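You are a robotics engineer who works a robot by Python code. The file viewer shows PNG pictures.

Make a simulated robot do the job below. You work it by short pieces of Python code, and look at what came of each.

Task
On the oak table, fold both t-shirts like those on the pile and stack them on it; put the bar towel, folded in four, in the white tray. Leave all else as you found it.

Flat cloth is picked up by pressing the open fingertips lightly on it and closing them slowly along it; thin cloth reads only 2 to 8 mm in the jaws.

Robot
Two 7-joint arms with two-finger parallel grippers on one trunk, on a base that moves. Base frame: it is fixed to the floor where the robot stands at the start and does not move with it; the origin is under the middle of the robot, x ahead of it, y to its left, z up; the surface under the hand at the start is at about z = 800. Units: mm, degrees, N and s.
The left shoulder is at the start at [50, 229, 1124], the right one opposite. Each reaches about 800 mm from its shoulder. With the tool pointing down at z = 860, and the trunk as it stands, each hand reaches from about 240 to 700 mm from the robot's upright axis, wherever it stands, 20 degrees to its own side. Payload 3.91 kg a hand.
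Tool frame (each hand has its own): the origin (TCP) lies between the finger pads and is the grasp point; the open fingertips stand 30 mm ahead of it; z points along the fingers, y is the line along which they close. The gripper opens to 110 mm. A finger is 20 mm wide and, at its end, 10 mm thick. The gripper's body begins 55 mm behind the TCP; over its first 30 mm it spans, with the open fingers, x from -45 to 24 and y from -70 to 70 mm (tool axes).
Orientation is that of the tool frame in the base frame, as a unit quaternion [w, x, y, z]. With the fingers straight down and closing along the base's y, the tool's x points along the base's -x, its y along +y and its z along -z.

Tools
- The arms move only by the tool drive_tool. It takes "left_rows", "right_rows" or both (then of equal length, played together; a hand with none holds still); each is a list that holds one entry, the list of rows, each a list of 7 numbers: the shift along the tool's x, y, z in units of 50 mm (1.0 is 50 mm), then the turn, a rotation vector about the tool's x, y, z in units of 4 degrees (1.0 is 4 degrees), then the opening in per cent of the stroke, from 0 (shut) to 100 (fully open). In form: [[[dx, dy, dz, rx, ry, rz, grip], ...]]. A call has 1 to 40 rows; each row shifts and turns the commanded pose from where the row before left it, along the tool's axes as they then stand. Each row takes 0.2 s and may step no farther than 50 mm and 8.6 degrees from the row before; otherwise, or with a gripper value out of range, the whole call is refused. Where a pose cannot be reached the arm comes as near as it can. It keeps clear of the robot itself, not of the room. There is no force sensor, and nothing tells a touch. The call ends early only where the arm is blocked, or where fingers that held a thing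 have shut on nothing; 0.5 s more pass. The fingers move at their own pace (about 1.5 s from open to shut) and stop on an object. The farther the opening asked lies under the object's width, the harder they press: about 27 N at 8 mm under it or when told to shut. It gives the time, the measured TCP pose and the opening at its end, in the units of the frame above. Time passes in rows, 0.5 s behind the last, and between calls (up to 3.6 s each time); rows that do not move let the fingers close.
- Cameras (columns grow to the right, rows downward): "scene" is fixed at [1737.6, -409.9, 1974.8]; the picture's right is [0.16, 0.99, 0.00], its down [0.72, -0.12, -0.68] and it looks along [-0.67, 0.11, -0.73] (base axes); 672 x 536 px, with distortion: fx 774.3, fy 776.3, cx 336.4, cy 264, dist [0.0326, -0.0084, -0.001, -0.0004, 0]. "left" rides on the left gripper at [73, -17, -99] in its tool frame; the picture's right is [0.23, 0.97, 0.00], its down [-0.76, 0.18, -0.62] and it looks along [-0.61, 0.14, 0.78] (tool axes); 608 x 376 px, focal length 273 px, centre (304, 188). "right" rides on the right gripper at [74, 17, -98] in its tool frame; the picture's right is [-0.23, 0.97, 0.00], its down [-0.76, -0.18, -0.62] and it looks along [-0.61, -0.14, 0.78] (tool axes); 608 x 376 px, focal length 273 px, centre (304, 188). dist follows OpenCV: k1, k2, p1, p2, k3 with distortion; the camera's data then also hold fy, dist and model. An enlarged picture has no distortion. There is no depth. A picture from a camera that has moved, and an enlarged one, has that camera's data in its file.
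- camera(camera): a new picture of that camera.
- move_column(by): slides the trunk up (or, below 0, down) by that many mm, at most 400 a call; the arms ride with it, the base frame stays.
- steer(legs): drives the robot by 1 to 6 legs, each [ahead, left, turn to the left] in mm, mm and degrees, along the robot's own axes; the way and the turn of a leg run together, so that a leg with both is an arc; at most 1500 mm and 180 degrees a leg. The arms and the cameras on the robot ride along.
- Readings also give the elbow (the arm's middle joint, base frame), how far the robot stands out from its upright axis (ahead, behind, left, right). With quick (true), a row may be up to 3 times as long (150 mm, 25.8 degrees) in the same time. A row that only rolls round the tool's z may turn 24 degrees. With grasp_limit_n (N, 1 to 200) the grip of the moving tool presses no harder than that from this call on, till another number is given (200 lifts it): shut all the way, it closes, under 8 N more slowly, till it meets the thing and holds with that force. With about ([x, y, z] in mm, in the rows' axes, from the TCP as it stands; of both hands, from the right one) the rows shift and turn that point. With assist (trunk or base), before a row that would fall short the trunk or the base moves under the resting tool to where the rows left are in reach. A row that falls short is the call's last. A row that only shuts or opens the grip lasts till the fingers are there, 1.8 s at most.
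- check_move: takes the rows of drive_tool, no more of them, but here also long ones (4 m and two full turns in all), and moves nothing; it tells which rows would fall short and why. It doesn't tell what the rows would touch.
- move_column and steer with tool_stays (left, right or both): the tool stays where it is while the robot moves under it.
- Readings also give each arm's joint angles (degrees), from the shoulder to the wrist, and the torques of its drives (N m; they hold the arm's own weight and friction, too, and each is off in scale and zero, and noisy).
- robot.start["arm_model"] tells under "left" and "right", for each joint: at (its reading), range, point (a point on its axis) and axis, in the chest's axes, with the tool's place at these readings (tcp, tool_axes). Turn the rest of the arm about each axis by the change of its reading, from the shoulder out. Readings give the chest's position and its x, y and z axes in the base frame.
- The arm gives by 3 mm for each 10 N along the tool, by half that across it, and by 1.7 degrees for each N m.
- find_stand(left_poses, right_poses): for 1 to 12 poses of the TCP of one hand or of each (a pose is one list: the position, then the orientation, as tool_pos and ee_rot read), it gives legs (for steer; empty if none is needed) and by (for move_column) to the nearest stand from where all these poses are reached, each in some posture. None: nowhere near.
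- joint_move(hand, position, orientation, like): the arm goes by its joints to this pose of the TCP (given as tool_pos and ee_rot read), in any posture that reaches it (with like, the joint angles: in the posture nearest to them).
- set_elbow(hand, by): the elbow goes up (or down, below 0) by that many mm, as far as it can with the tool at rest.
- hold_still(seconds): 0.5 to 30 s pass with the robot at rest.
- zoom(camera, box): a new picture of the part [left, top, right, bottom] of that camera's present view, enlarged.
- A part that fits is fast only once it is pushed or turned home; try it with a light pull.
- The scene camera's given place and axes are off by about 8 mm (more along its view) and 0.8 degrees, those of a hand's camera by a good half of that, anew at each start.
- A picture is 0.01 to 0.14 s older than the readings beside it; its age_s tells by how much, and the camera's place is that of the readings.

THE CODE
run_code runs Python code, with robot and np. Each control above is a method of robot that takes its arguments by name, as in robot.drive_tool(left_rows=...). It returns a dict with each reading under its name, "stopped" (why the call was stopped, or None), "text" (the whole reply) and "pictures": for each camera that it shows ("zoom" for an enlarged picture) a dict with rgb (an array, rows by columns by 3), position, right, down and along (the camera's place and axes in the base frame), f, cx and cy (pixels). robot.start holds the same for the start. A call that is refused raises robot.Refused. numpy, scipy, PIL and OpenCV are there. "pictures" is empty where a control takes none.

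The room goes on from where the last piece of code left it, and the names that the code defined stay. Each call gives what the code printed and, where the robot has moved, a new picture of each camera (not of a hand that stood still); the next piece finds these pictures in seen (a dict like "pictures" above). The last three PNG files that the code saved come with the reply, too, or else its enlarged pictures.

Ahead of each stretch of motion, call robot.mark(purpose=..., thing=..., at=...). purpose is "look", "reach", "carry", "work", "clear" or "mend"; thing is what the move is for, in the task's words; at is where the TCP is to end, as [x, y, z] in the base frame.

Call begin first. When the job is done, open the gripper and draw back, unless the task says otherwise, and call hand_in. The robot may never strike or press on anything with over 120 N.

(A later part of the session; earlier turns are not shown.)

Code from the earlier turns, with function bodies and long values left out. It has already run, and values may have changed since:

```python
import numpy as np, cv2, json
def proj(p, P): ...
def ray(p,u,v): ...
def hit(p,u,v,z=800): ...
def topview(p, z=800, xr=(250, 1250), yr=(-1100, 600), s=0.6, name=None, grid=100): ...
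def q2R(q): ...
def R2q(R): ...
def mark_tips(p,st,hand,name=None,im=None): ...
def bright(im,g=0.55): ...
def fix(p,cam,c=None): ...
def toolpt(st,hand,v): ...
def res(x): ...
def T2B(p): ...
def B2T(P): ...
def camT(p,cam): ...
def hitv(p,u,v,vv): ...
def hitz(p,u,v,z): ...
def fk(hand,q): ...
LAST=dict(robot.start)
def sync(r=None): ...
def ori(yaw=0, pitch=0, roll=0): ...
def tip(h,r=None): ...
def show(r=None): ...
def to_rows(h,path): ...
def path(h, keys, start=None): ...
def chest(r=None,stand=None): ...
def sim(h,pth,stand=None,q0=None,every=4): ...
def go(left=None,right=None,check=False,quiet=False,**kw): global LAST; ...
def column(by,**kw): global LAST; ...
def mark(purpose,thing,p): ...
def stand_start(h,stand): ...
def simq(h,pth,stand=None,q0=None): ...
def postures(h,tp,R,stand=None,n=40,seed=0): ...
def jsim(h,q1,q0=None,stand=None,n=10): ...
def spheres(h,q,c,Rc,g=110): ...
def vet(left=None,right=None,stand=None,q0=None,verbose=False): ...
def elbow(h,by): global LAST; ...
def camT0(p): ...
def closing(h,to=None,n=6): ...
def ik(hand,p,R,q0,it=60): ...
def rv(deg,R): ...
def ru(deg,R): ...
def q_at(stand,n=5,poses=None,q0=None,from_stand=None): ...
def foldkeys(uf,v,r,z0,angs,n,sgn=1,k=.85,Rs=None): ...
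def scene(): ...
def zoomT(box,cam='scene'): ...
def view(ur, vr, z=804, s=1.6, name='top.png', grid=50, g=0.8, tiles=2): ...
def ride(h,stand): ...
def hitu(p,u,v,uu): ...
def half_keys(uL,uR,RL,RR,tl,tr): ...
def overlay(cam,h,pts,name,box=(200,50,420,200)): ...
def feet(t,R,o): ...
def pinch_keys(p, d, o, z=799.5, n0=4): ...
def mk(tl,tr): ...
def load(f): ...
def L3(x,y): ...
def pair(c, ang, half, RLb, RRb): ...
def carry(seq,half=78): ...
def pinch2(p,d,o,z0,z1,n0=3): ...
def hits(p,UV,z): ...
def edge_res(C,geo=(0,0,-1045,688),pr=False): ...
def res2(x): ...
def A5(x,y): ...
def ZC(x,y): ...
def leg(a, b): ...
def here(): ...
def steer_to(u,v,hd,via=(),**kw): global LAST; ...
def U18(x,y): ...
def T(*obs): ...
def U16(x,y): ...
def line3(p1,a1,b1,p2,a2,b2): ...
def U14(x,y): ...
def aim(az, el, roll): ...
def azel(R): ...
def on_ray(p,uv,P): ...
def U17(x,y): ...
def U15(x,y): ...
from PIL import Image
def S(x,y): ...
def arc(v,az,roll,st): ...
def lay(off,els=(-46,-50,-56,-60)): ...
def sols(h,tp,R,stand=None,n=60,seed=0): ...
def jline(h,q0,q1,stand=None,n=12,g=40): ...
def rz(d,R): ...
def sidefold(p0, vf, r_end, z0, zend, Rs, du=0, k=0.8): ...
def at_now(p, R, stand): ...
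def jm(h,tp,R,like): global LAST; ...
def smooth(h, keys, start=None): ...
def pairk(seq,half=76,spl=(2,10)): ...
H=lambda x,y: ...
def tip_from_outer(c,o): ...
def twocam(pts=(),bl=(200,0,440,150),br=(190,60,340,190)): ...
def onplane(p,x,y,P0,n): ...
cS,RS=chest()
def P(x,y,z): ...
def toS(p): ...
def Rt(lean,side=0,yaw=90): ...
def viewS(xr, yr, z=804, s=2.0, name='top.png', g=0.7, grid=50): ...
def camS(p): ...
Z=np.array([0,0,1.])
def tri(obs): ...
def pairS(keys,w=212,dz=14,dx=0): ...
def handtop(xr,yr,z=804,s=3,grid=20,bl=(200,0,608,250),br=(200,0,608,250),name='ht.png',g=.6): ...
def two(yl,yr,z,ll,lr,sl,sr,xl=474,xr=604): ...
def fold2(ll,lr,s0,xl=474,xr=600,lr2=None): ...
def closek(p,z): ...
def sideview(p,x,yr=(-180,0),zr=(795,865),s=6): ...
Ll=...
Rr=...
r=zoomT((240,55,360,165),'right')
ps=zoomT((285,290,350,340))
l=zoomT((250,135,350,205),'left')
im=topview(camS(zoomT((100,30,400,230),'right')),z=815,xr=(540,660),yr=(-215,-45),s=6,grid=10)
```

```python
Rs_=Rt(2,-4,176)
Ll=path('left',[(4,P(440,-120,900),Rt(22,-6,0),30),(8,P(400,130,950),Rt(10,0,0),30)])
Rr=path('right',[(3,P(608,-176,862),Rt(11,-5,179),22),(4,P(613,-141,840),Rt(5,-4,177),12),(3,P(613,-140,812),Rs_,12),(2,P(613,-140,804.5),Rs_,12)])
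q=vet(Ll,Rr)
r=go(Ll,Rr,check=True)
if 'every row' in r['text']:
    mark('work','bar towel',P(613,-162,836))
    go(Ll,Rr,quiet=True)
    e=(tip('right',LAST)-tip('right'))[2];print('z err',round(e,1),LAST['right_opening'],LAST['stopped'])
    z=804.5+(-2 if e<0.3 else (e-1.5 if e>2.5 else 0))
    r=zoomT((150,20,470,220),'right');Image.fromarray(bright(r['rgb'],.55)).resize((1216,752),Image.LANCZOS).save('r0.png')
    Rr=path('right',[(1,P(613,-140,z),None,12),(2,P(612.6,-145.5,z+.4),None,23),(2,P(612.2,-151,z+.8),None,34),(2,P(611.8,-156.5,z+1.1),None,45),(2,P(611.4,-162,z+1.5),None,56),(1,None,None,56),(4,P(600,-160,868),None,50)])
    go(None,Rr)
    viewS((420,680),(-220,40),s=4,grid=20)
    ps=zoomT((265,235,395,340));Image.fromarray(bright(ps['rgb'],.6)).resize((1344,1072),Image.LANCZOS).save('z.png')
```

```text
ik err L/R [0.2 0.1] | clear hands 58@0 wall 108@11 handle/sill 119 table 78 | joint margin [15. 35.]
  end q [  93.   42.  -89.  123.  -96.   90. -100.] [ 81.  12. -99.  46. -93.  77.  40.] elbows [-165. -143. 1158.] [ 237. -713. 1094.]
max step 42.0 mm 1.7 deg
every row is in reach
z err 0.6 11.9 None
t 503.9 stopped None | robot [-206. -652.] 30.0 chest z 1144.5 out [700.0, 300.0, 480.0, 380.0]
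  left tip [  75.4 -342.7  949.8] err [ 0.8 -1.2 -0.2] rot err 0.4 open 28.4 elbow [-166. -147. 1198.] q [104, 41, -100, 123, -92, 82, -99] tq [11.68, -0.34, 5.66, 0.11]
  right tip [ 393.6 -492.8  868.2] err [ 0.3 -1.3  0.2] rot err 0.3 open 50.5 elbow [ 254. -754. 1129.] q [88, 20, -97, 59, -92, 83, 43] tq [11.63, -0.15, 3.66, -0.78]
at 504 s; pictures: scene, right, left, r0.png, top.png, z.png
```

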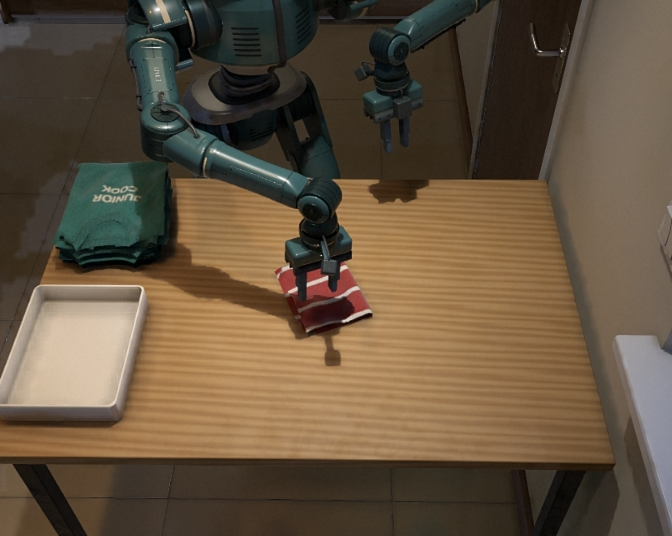

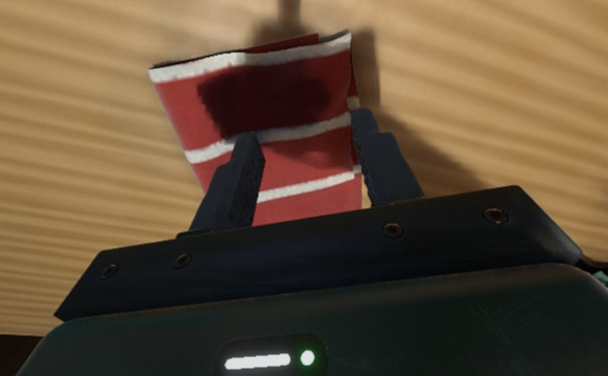

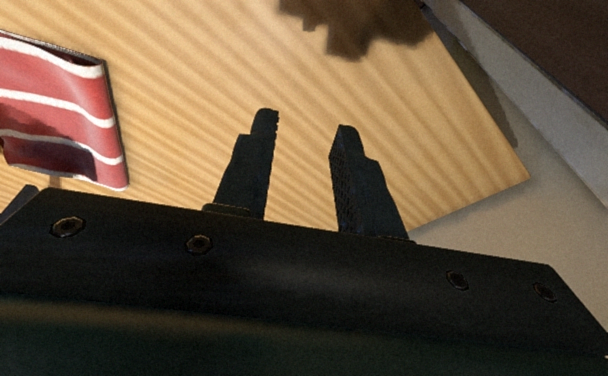

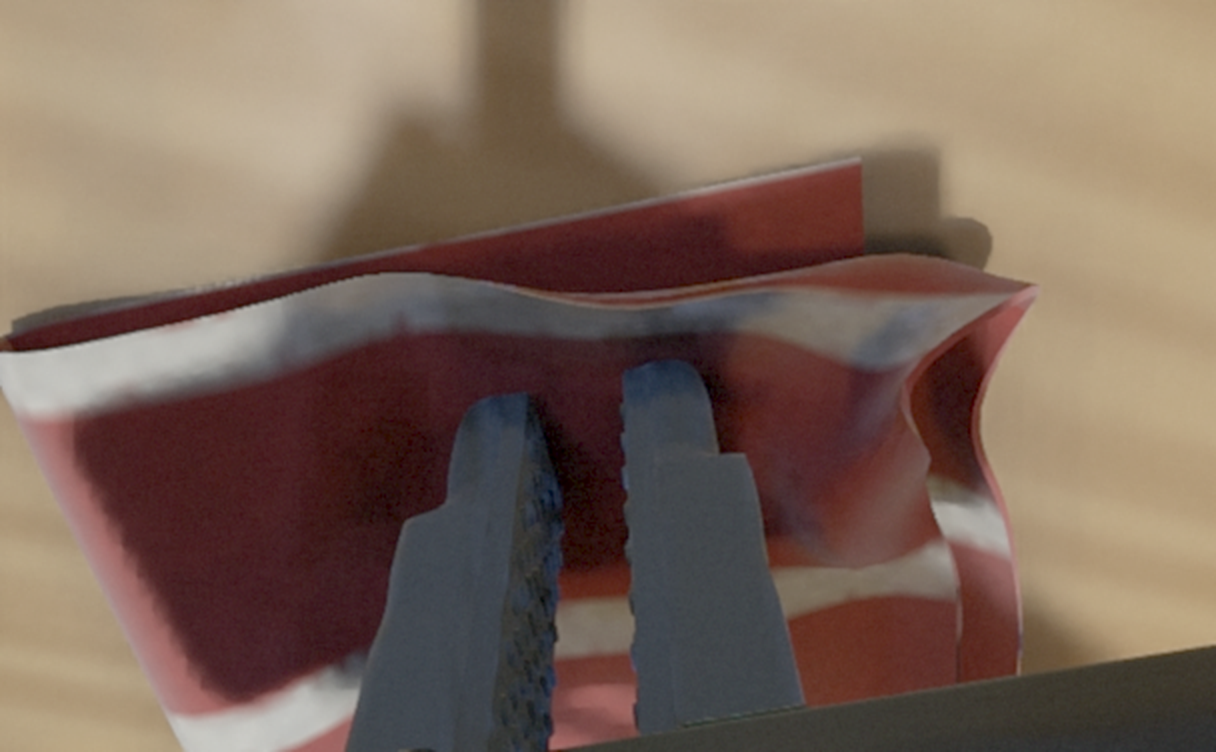

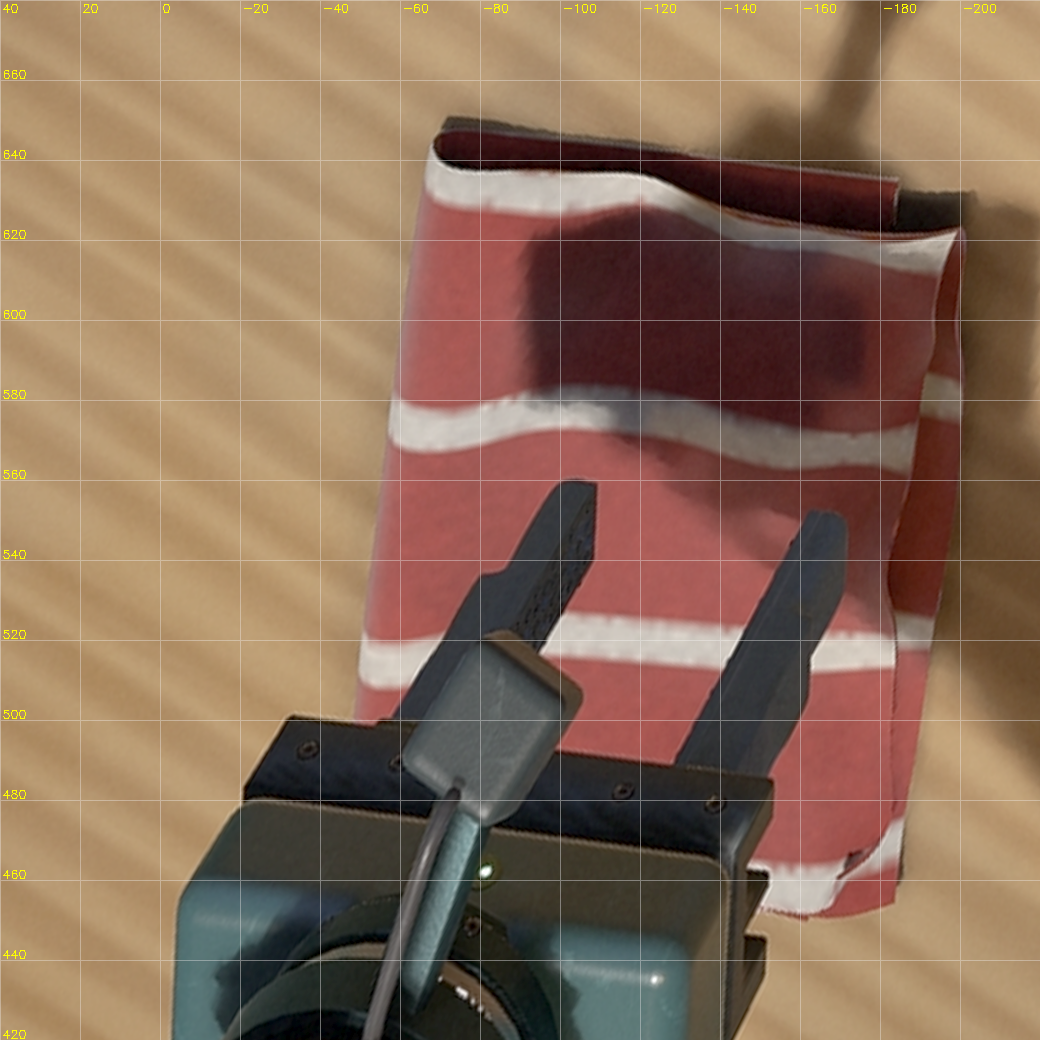

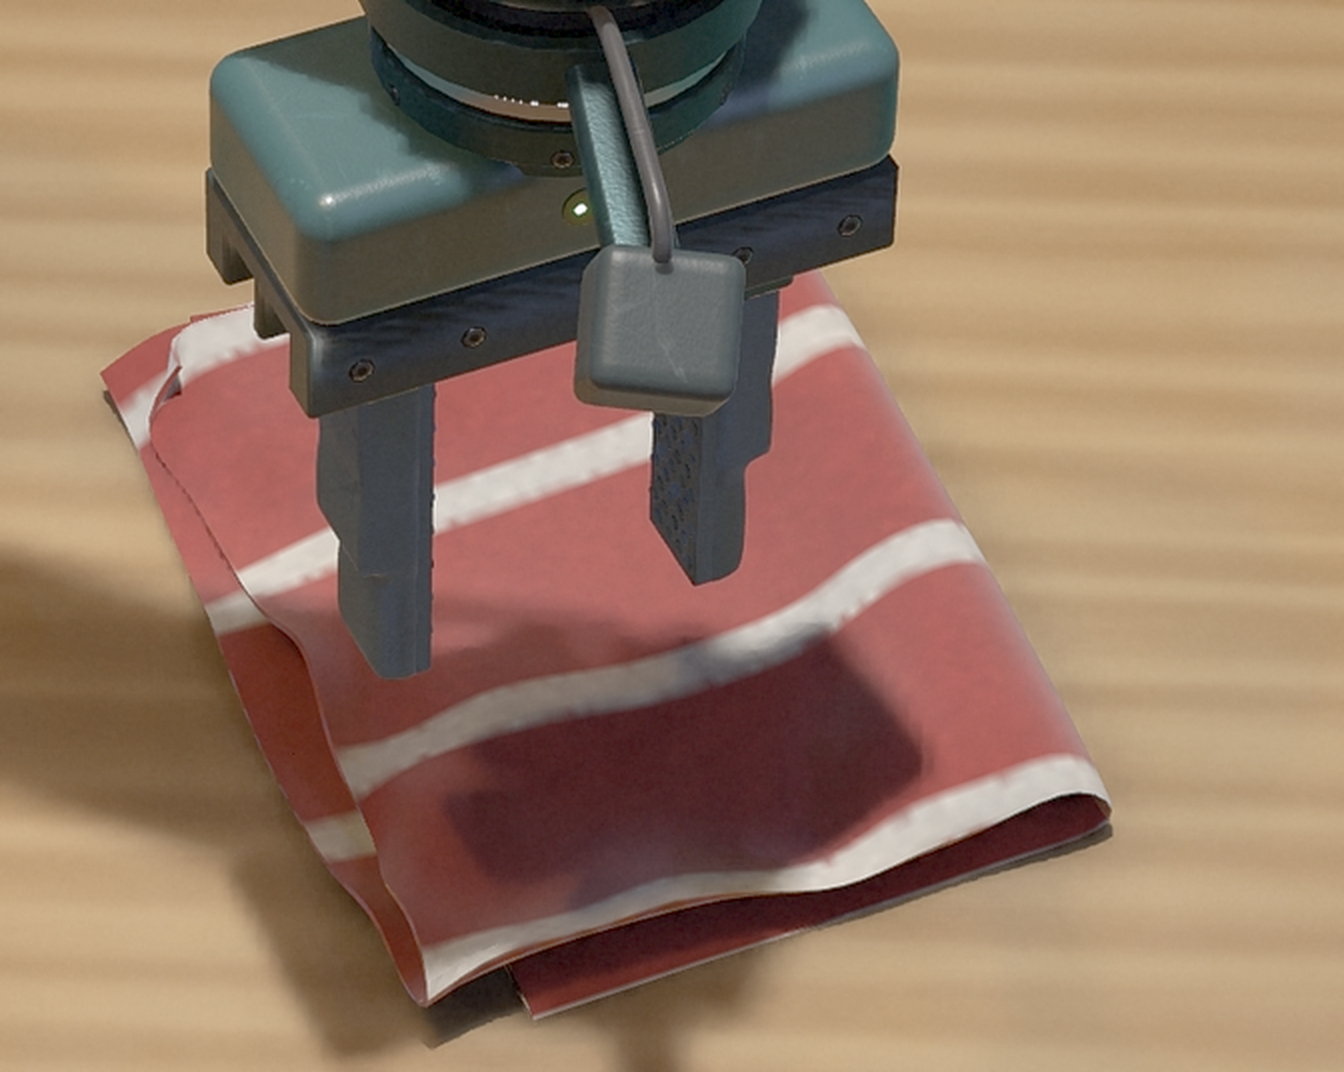

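```python
Rc_=Rt(3,0,-97)
Rr=path('right',[(6,P(530,-130,880),Rt(3,-2,220),48),(6,P(468,-110,848),Rc_,48)])
q=vet(None,Rr)
r=go(None,Rr,check=True)
if 'every row' in r['text']:
    mark('reach','bar towel',P(466,-110,878))
    go(None,Rr)
    im=topview(camS(zoomT((130,0,480,220),'right')),z=806,xr=(420,560),yr=(-200,-30),s=6,grid=10);Image.fromarray(bright(np.array(im),.55)).save('rt.png')
    viewS((420,680),(-220,40),s=4,grid=20)
    pt=zoomT((0,270,170,430))
    a=topview(pt,z=852,xr=(300,660),yr=(-1080,-790),s=2,grid=20);b=topview(pt,z=806,xr=(300,660),yr=(-1080,-790),s=2,grid=20)
    Image.fromarray(np.hstack([np.array(a),np.array(b)])).save('tray.png')
```

```text
ik err L/R [0. 0.] | clear hands 104@11 wall 112@0 handle/sill 156 table 122 | joint margin [21. 32.]
  end q [ 104.   41. -100.  123.  -92.   82.  -99.] [  87.   31. -100.   98.  -97.   78.  -15.] elbows [-166. -147. 1199.] [ 263. -815. 1128.]
max step 14.4 mm 7.3 deg
every row is in reach
t 506.9 stopped None | robot [-206. -652.] 30.0 chest z 1143.6 out [520.0, 300.0, 480.0, 440.0]
  left tip [  75.4 -342.7  949.8] err [ 0.8 -1.2 -0.2] rot err 0.4 open 28.4 elbow [-166. -147. 1197.] q [104, 41, -100, 123, -92, 82, -99] tq [11.71, -0.14, 5.71, 0.18]
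  right tip [ 254.3 -516.5  847.1] err [ 0.2 -1.8 -0.9] rot err 0.3 open 47.6 elbow [ 263. -816. 1129.] q [88, 32, -101, 99, -97, 77, -15] tq [9.54, -0.12, 4.35, -0.25]
at 507 s; pictures: scene, right, rt.png, top.png, tray.png
```

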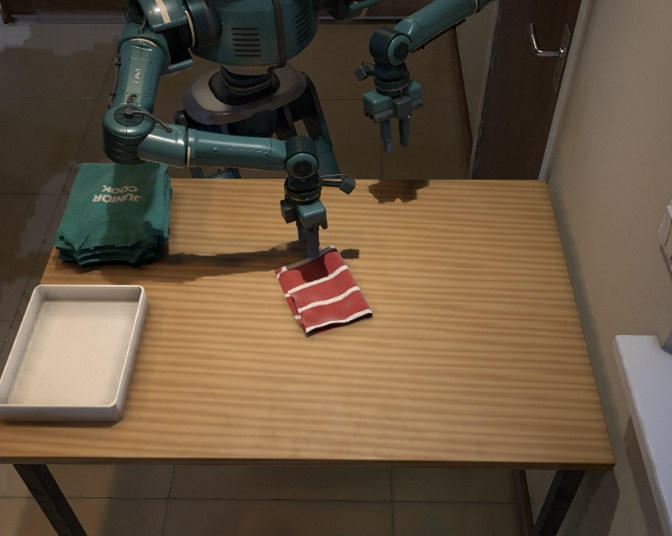

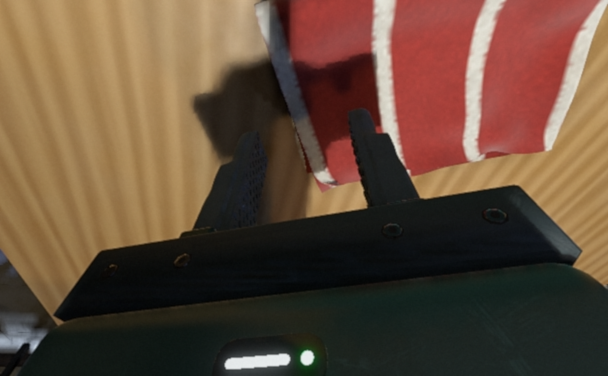

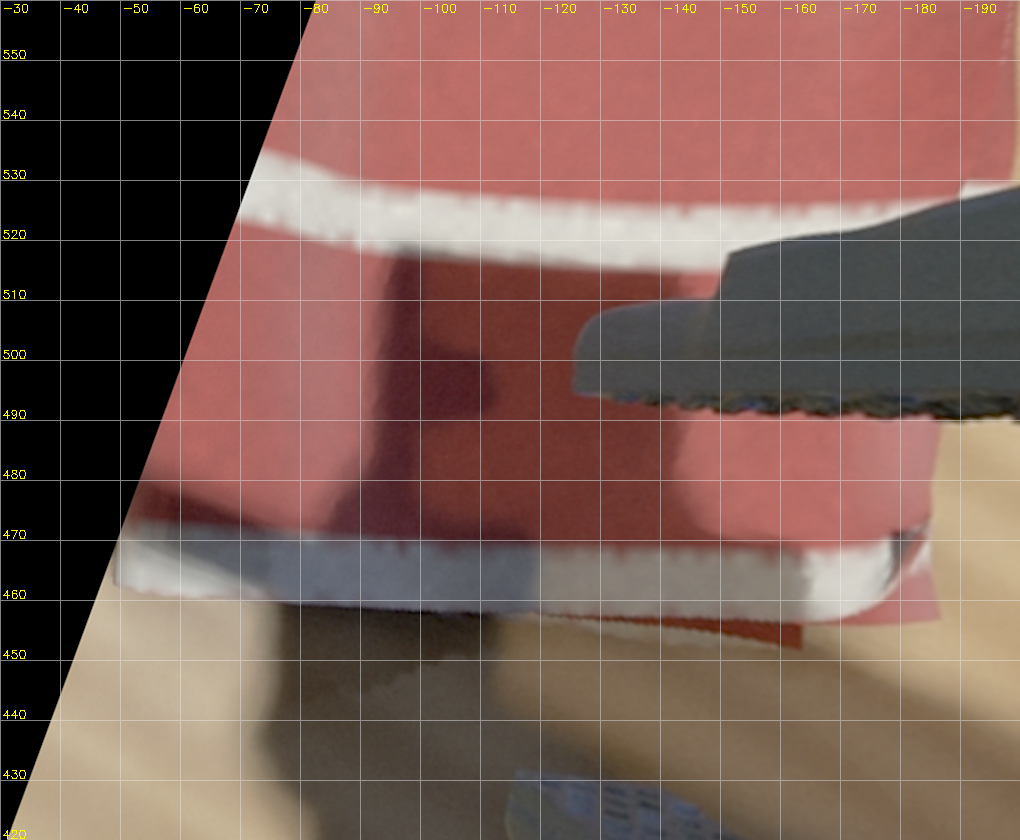

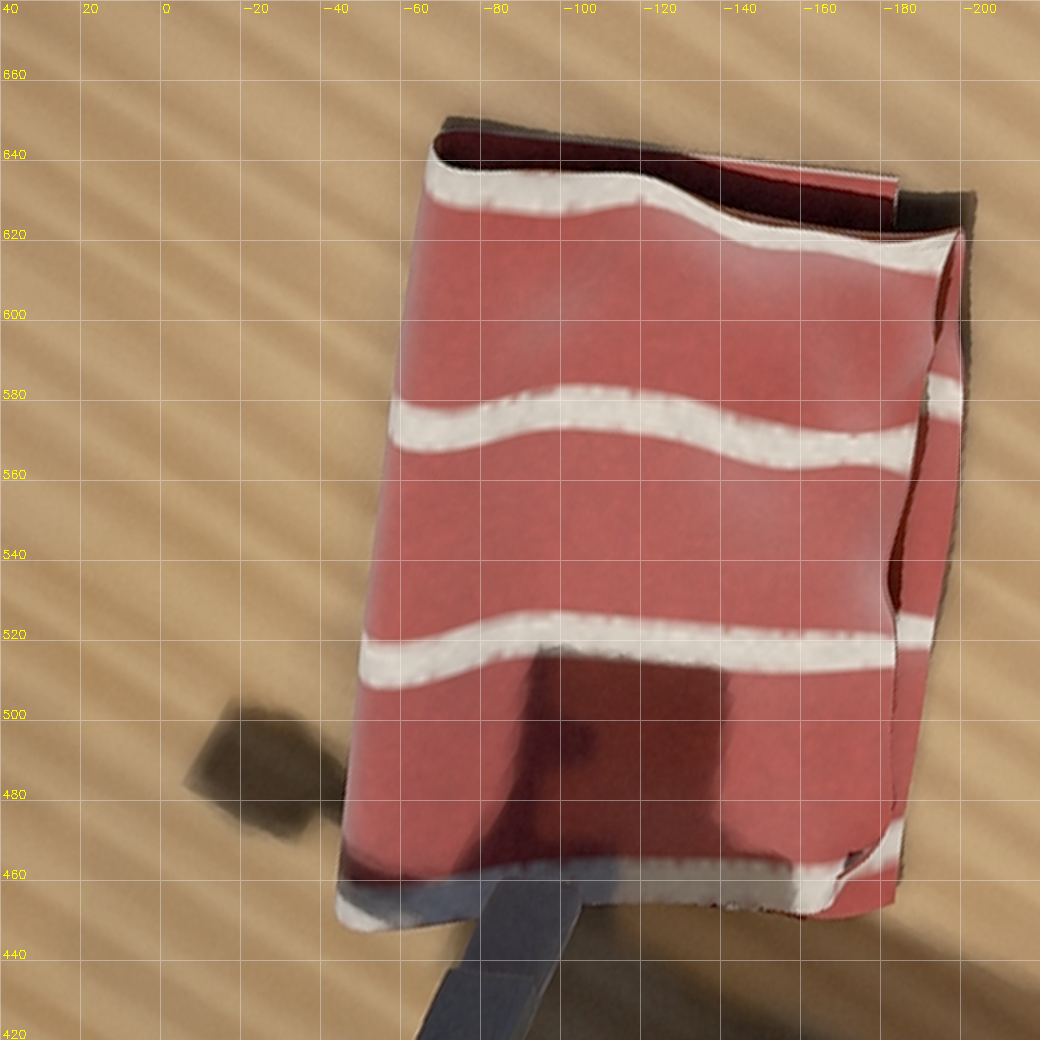

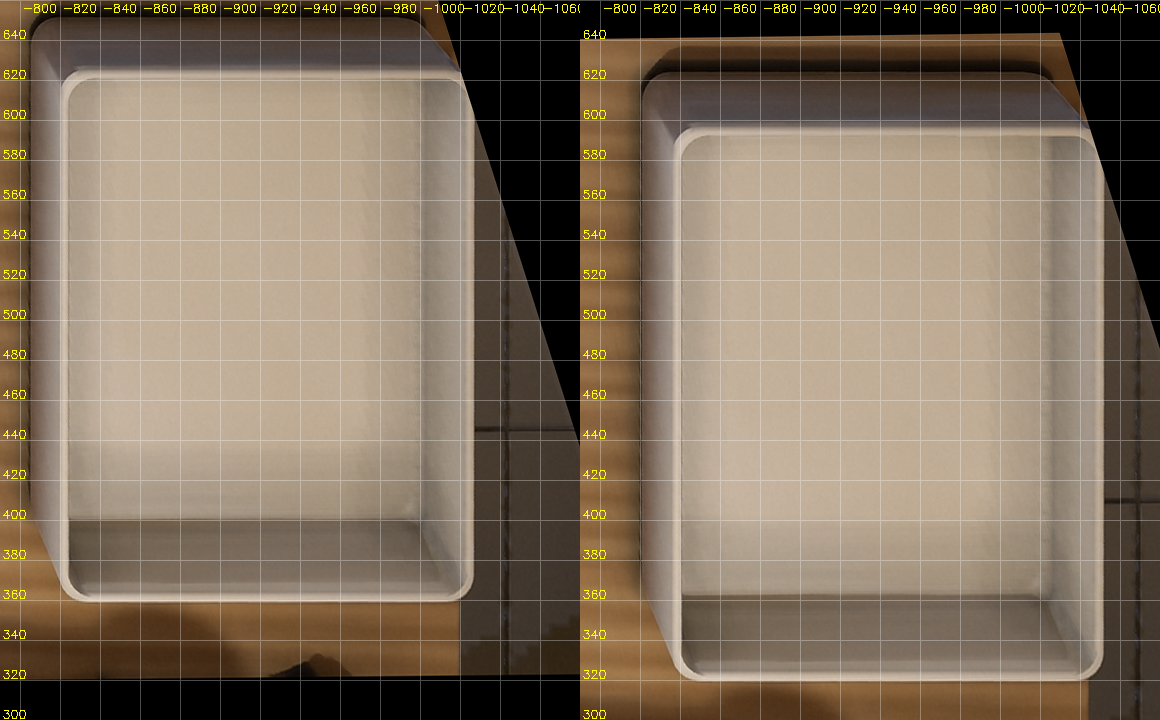

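```python
Rc_=Rt(5,0,-96)
d=RS@np.array([np.cos(np.radians(6)),-np.sin(np.radians(6)),0])
p=P(472,-114,0)
mark('reach','bar towel',P(484,-116,832))
go(None,path('right',[(4,p+Z*812,Rc_,44),(2,p+Z*801.5,None,44)]),quiet=True)
e=(tip('right',LAST)-tip('right'))[2];print('z err',round(e,1),LAST['right_opening'])
z=801.5-(1.5 if e<0.3 else 0)
go(None,path('right',[(1,p+Z*z,None,44),(6,p+d*12+Z*(z+.6),None,20),(1,p+d*16+Z*(z+1),None,0),(2,None,None,0)]))
pe=tip('right')
mark('carry','bar towel',pe+d*14+Z*75)
go(None,path('right',[(4,pe+d*14+Z*45,Rt(8,0,-96),0)]))
r=zoomT((170,10,480,200),'right');Image.fromarray(bright(r['rgb'],.55)).resize((1216,752),Image.LANCZOS).save('r.png')
ps=zoomT((255,215,405,340));Image.fromarray(bright(ps['rgb'],.6)).resize((1344,1072),Image.LANCZOS).save('z.png')
```

```text
z err 1.7 44.7
t 510.8 stopped None | robot [-206. -652.] 30.0 chest z 1144.2 out [540.0, 300.0, 480.0, 440.0]
  left tip [  75.2 -342.8  949.9] err [ 0.7 -1.3 -0.1] rot err 0.4 open 28.4 elbow [-166. -147. 1198.] q [103, 41, -100, 123, -92, 82, -99] tq [11.59, -0.06, 5.81, 0.22]
  right tip [ 274.6 -511.3  803.5] err [ 0.4 -1.7  1. ] rot err 0.2 open 12.5 elbow [ 261. -809. 1110.] q [84, 30, -104, 93, -101, 71, -18] tq [8.99, 0.06, 3.67, -0.03]
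t 512.1 stopped None | robot [-206. -652.] 30.0 chest z 1144.2 out [550.0, 300.0, 480.0, 440.0]
  left tip [  75.5 -342.7  949.8] err [ 0.9 -1.1 -0.2] rot err 0.4 open 28.4 elbow [-166. -147. 1198.] q [103, 41, -100, 123, -92, 82, -99] tq [11.79, -0.27, 5.74, 0.23]
  right tip [ 287.6 -505.1  847. ] err [ 0.6 -1.3 -0.5] rot err 0.1 open 4.9 elbow [ 262. -814. 1131.] q [88, 31, -102, 95, -100, 74, -18] tq [9.93, 0.48, 4.59, 0.05]
at 512 s; pictures: scene, right, r.png, z.png
```

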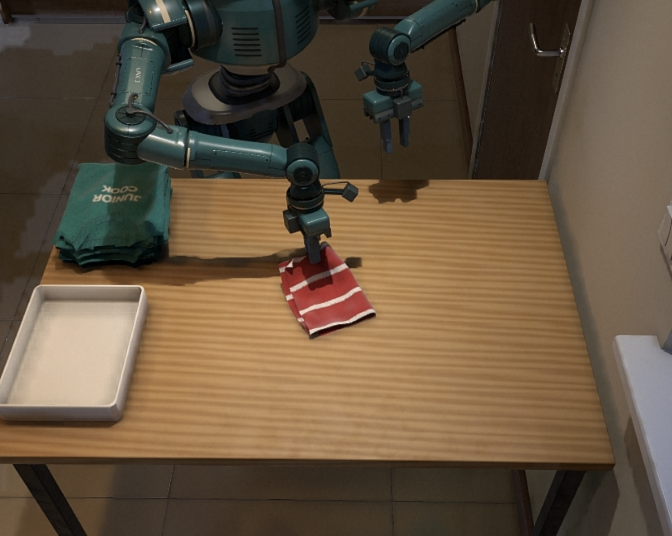

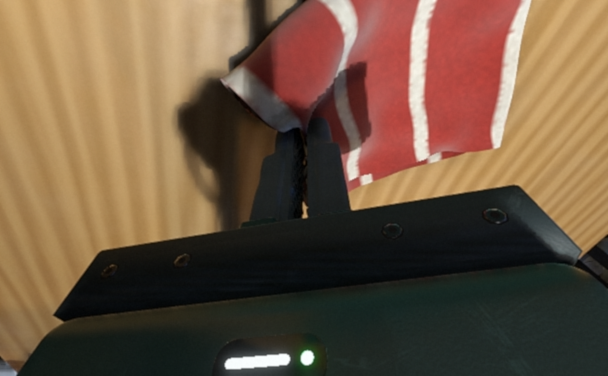

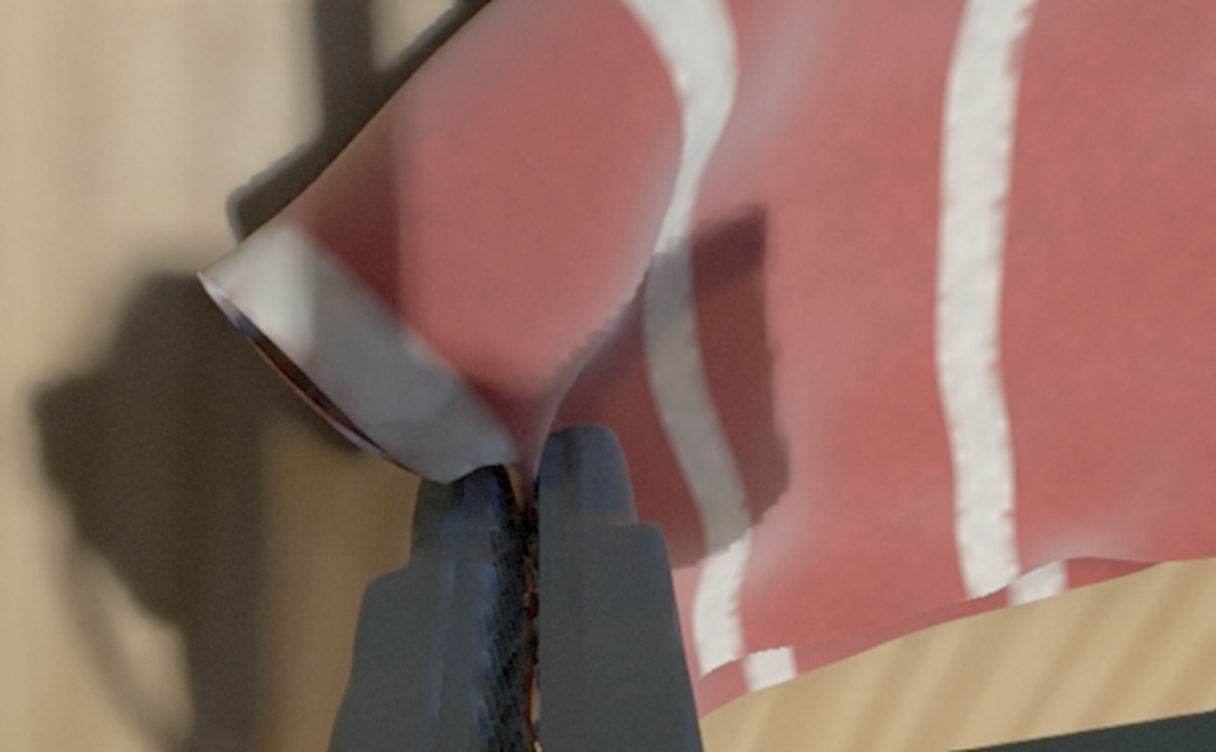

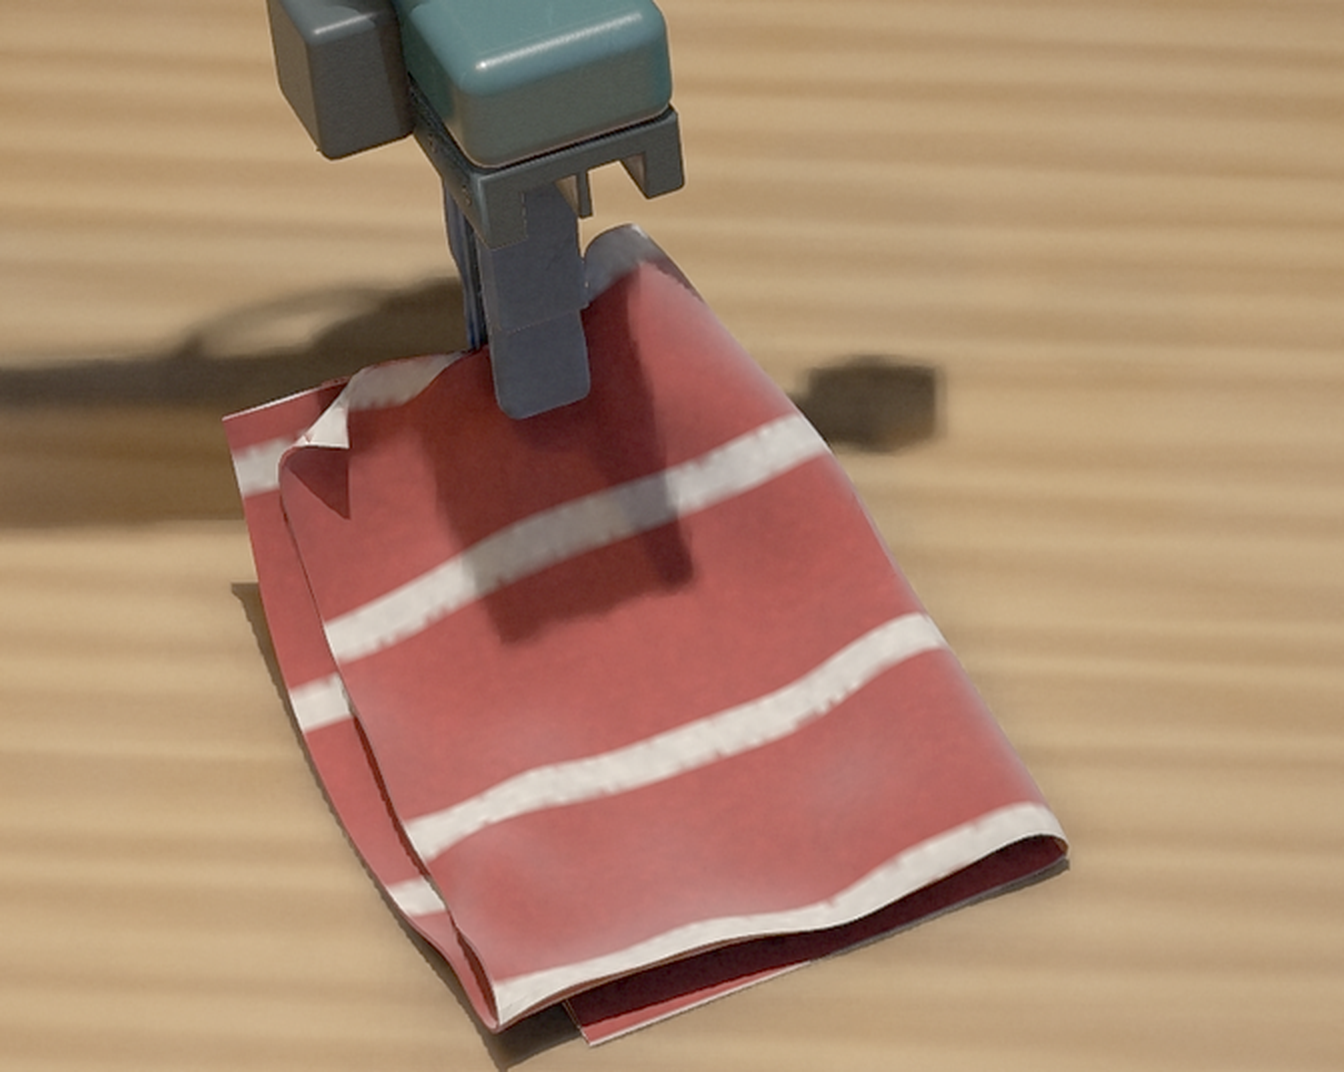

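```python
l=zoomT((0,0,200,200),'left');Image.fromarray(bright(l['rgb'],.5)).resize((1216,752),Image.LANCZOS).save('l.png')
r=zoomT((210,60,340,160),'right');Image.fromarray(bright(r['rgb'],.4)).resize((1216,752),Image.LANCZOS).save('r.png')
ps=zoomT((270,245,340,300));Image.fromarray(bright(ps['rgb'],.55)).resize((1344,1072),Image.LANCZOS).save('z.png')
print(proj(camT(robot.camera(camera='left')['pictures']['left'],'left'),P(480,-115,825)))
```

```text
[33.41929013 68.20079503]
at 512 s; pictures: l.png, r.png, z.png
```

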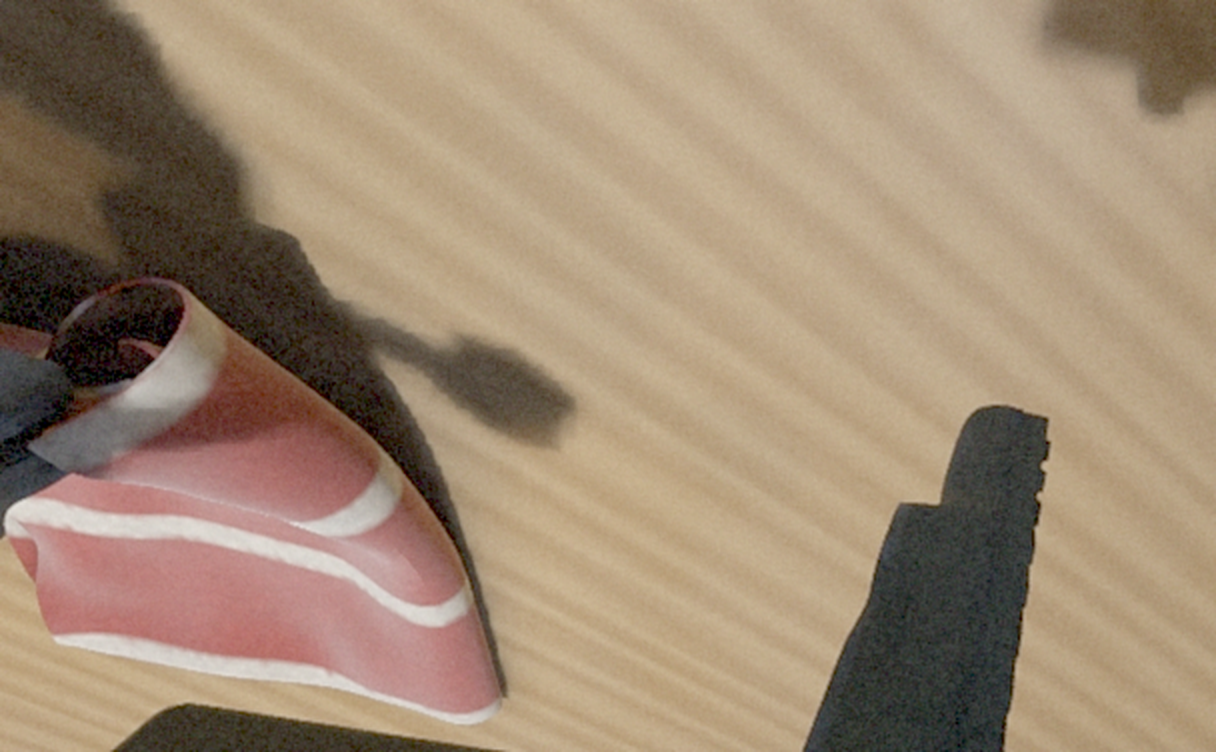

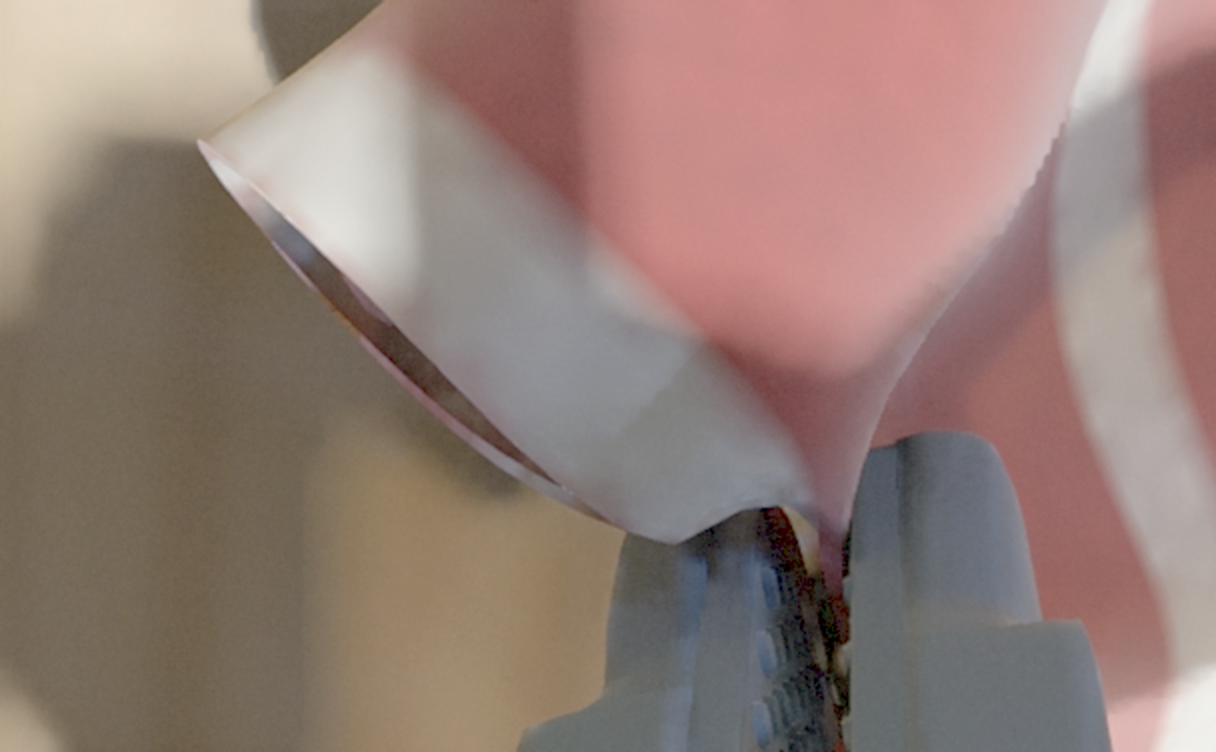

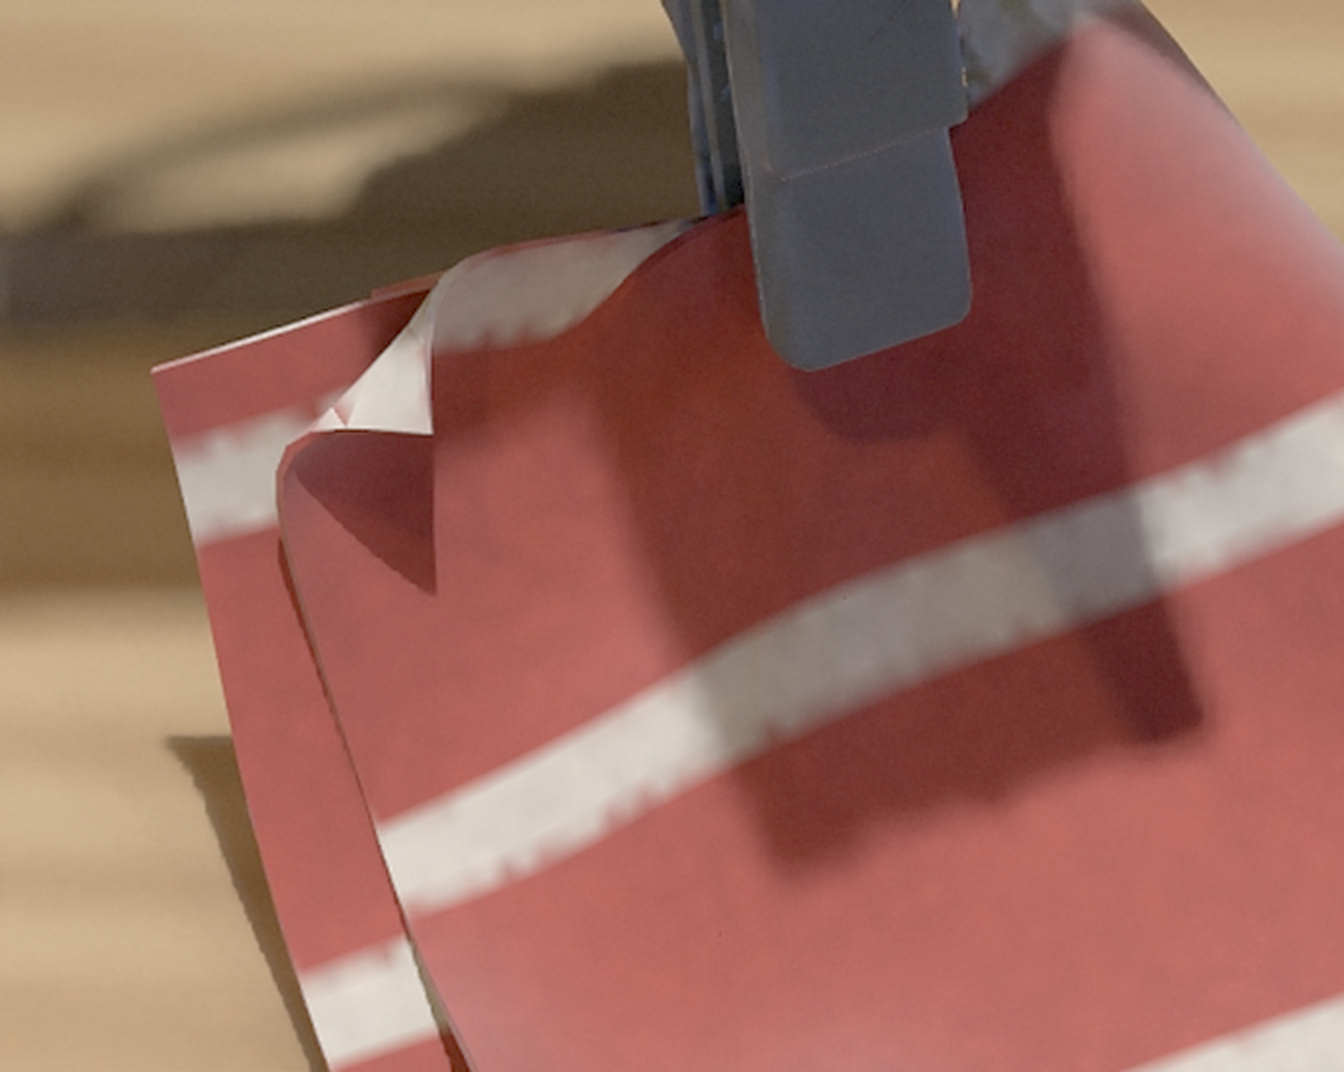

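```python
def RT_(lean,yaw=-90,side=0): return rv(lean,ru(side,ori(yaw)))
Rr=path('right',[(5,P(552,-130,935),Rt(8,0,-97),0),(6,np.array([405,-570,1030.]),RT_(6,-78),0)])
q=vet(None,Rr)
r=go(None,Rr,check=True)
if 'every row' in r['text']:
    mark('carry','bar towel',[405,-570,1060])
    go(None,Rr)
    ps=zoomT((200,150,380,330));Image.fromarray(bright(ps['rgb'],.6)).resize((1344,1072),Image.LANCZOS).save('z.png')
    r=zoomT((170,0,480,200),'right');Image.fromarray(bright(r['rgb'],.55)).resize((1216,752),Image.LANCZOS).save('r.png')
    l=zoomT((0,60,240,240),'left');Image.fromarray(bright(l['rgb'],.5)).resize((1216,752),Image.LANCZOS).save('l.png')
```

```text
ik err L/R [0.  0.1] | clear hands 119@0 wall 112@0 handle/sill 154 table 135 | joint margin [21. 25.]
  end q [ 103.   41. -100.  123.  -92.   82.  -99.] [ 110.   35. -104.   74.  -79.   90.  -34.] elbows [-166. -147. 1198.] [ 251. -840. 1232.]
max step 28.6 mm 2.0 deg
every row is in reach
t 514.8 stopped None | robot [-206. -652.] 30.0 chest z 1143.8 out [620.0, 300.0, 480.0, 460.0]
  left tip [  75.3 -342.6  949.8] err [ 0.7 -1.1 -0.2] rot err 0.4 open 28.4 elbow [-166. -147. 1198.] q [104, 41, -100, 123, -92, 82, -99] tq [12.12, -0.19, 5.71, 0.17]
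  right tip [ 405.  -571.2 1030. ] err [ 0.  -1.2 -0. ] rot err 0.5 open 4.9 elbow [ 256. -842. 1209.] q [105, 36, -95, 74, -85, 95, -34] tq [10.67, -0.7, 4.0, -1.18]
at 517 s; pictures: scene, right, z.png, r.png, l.png
```

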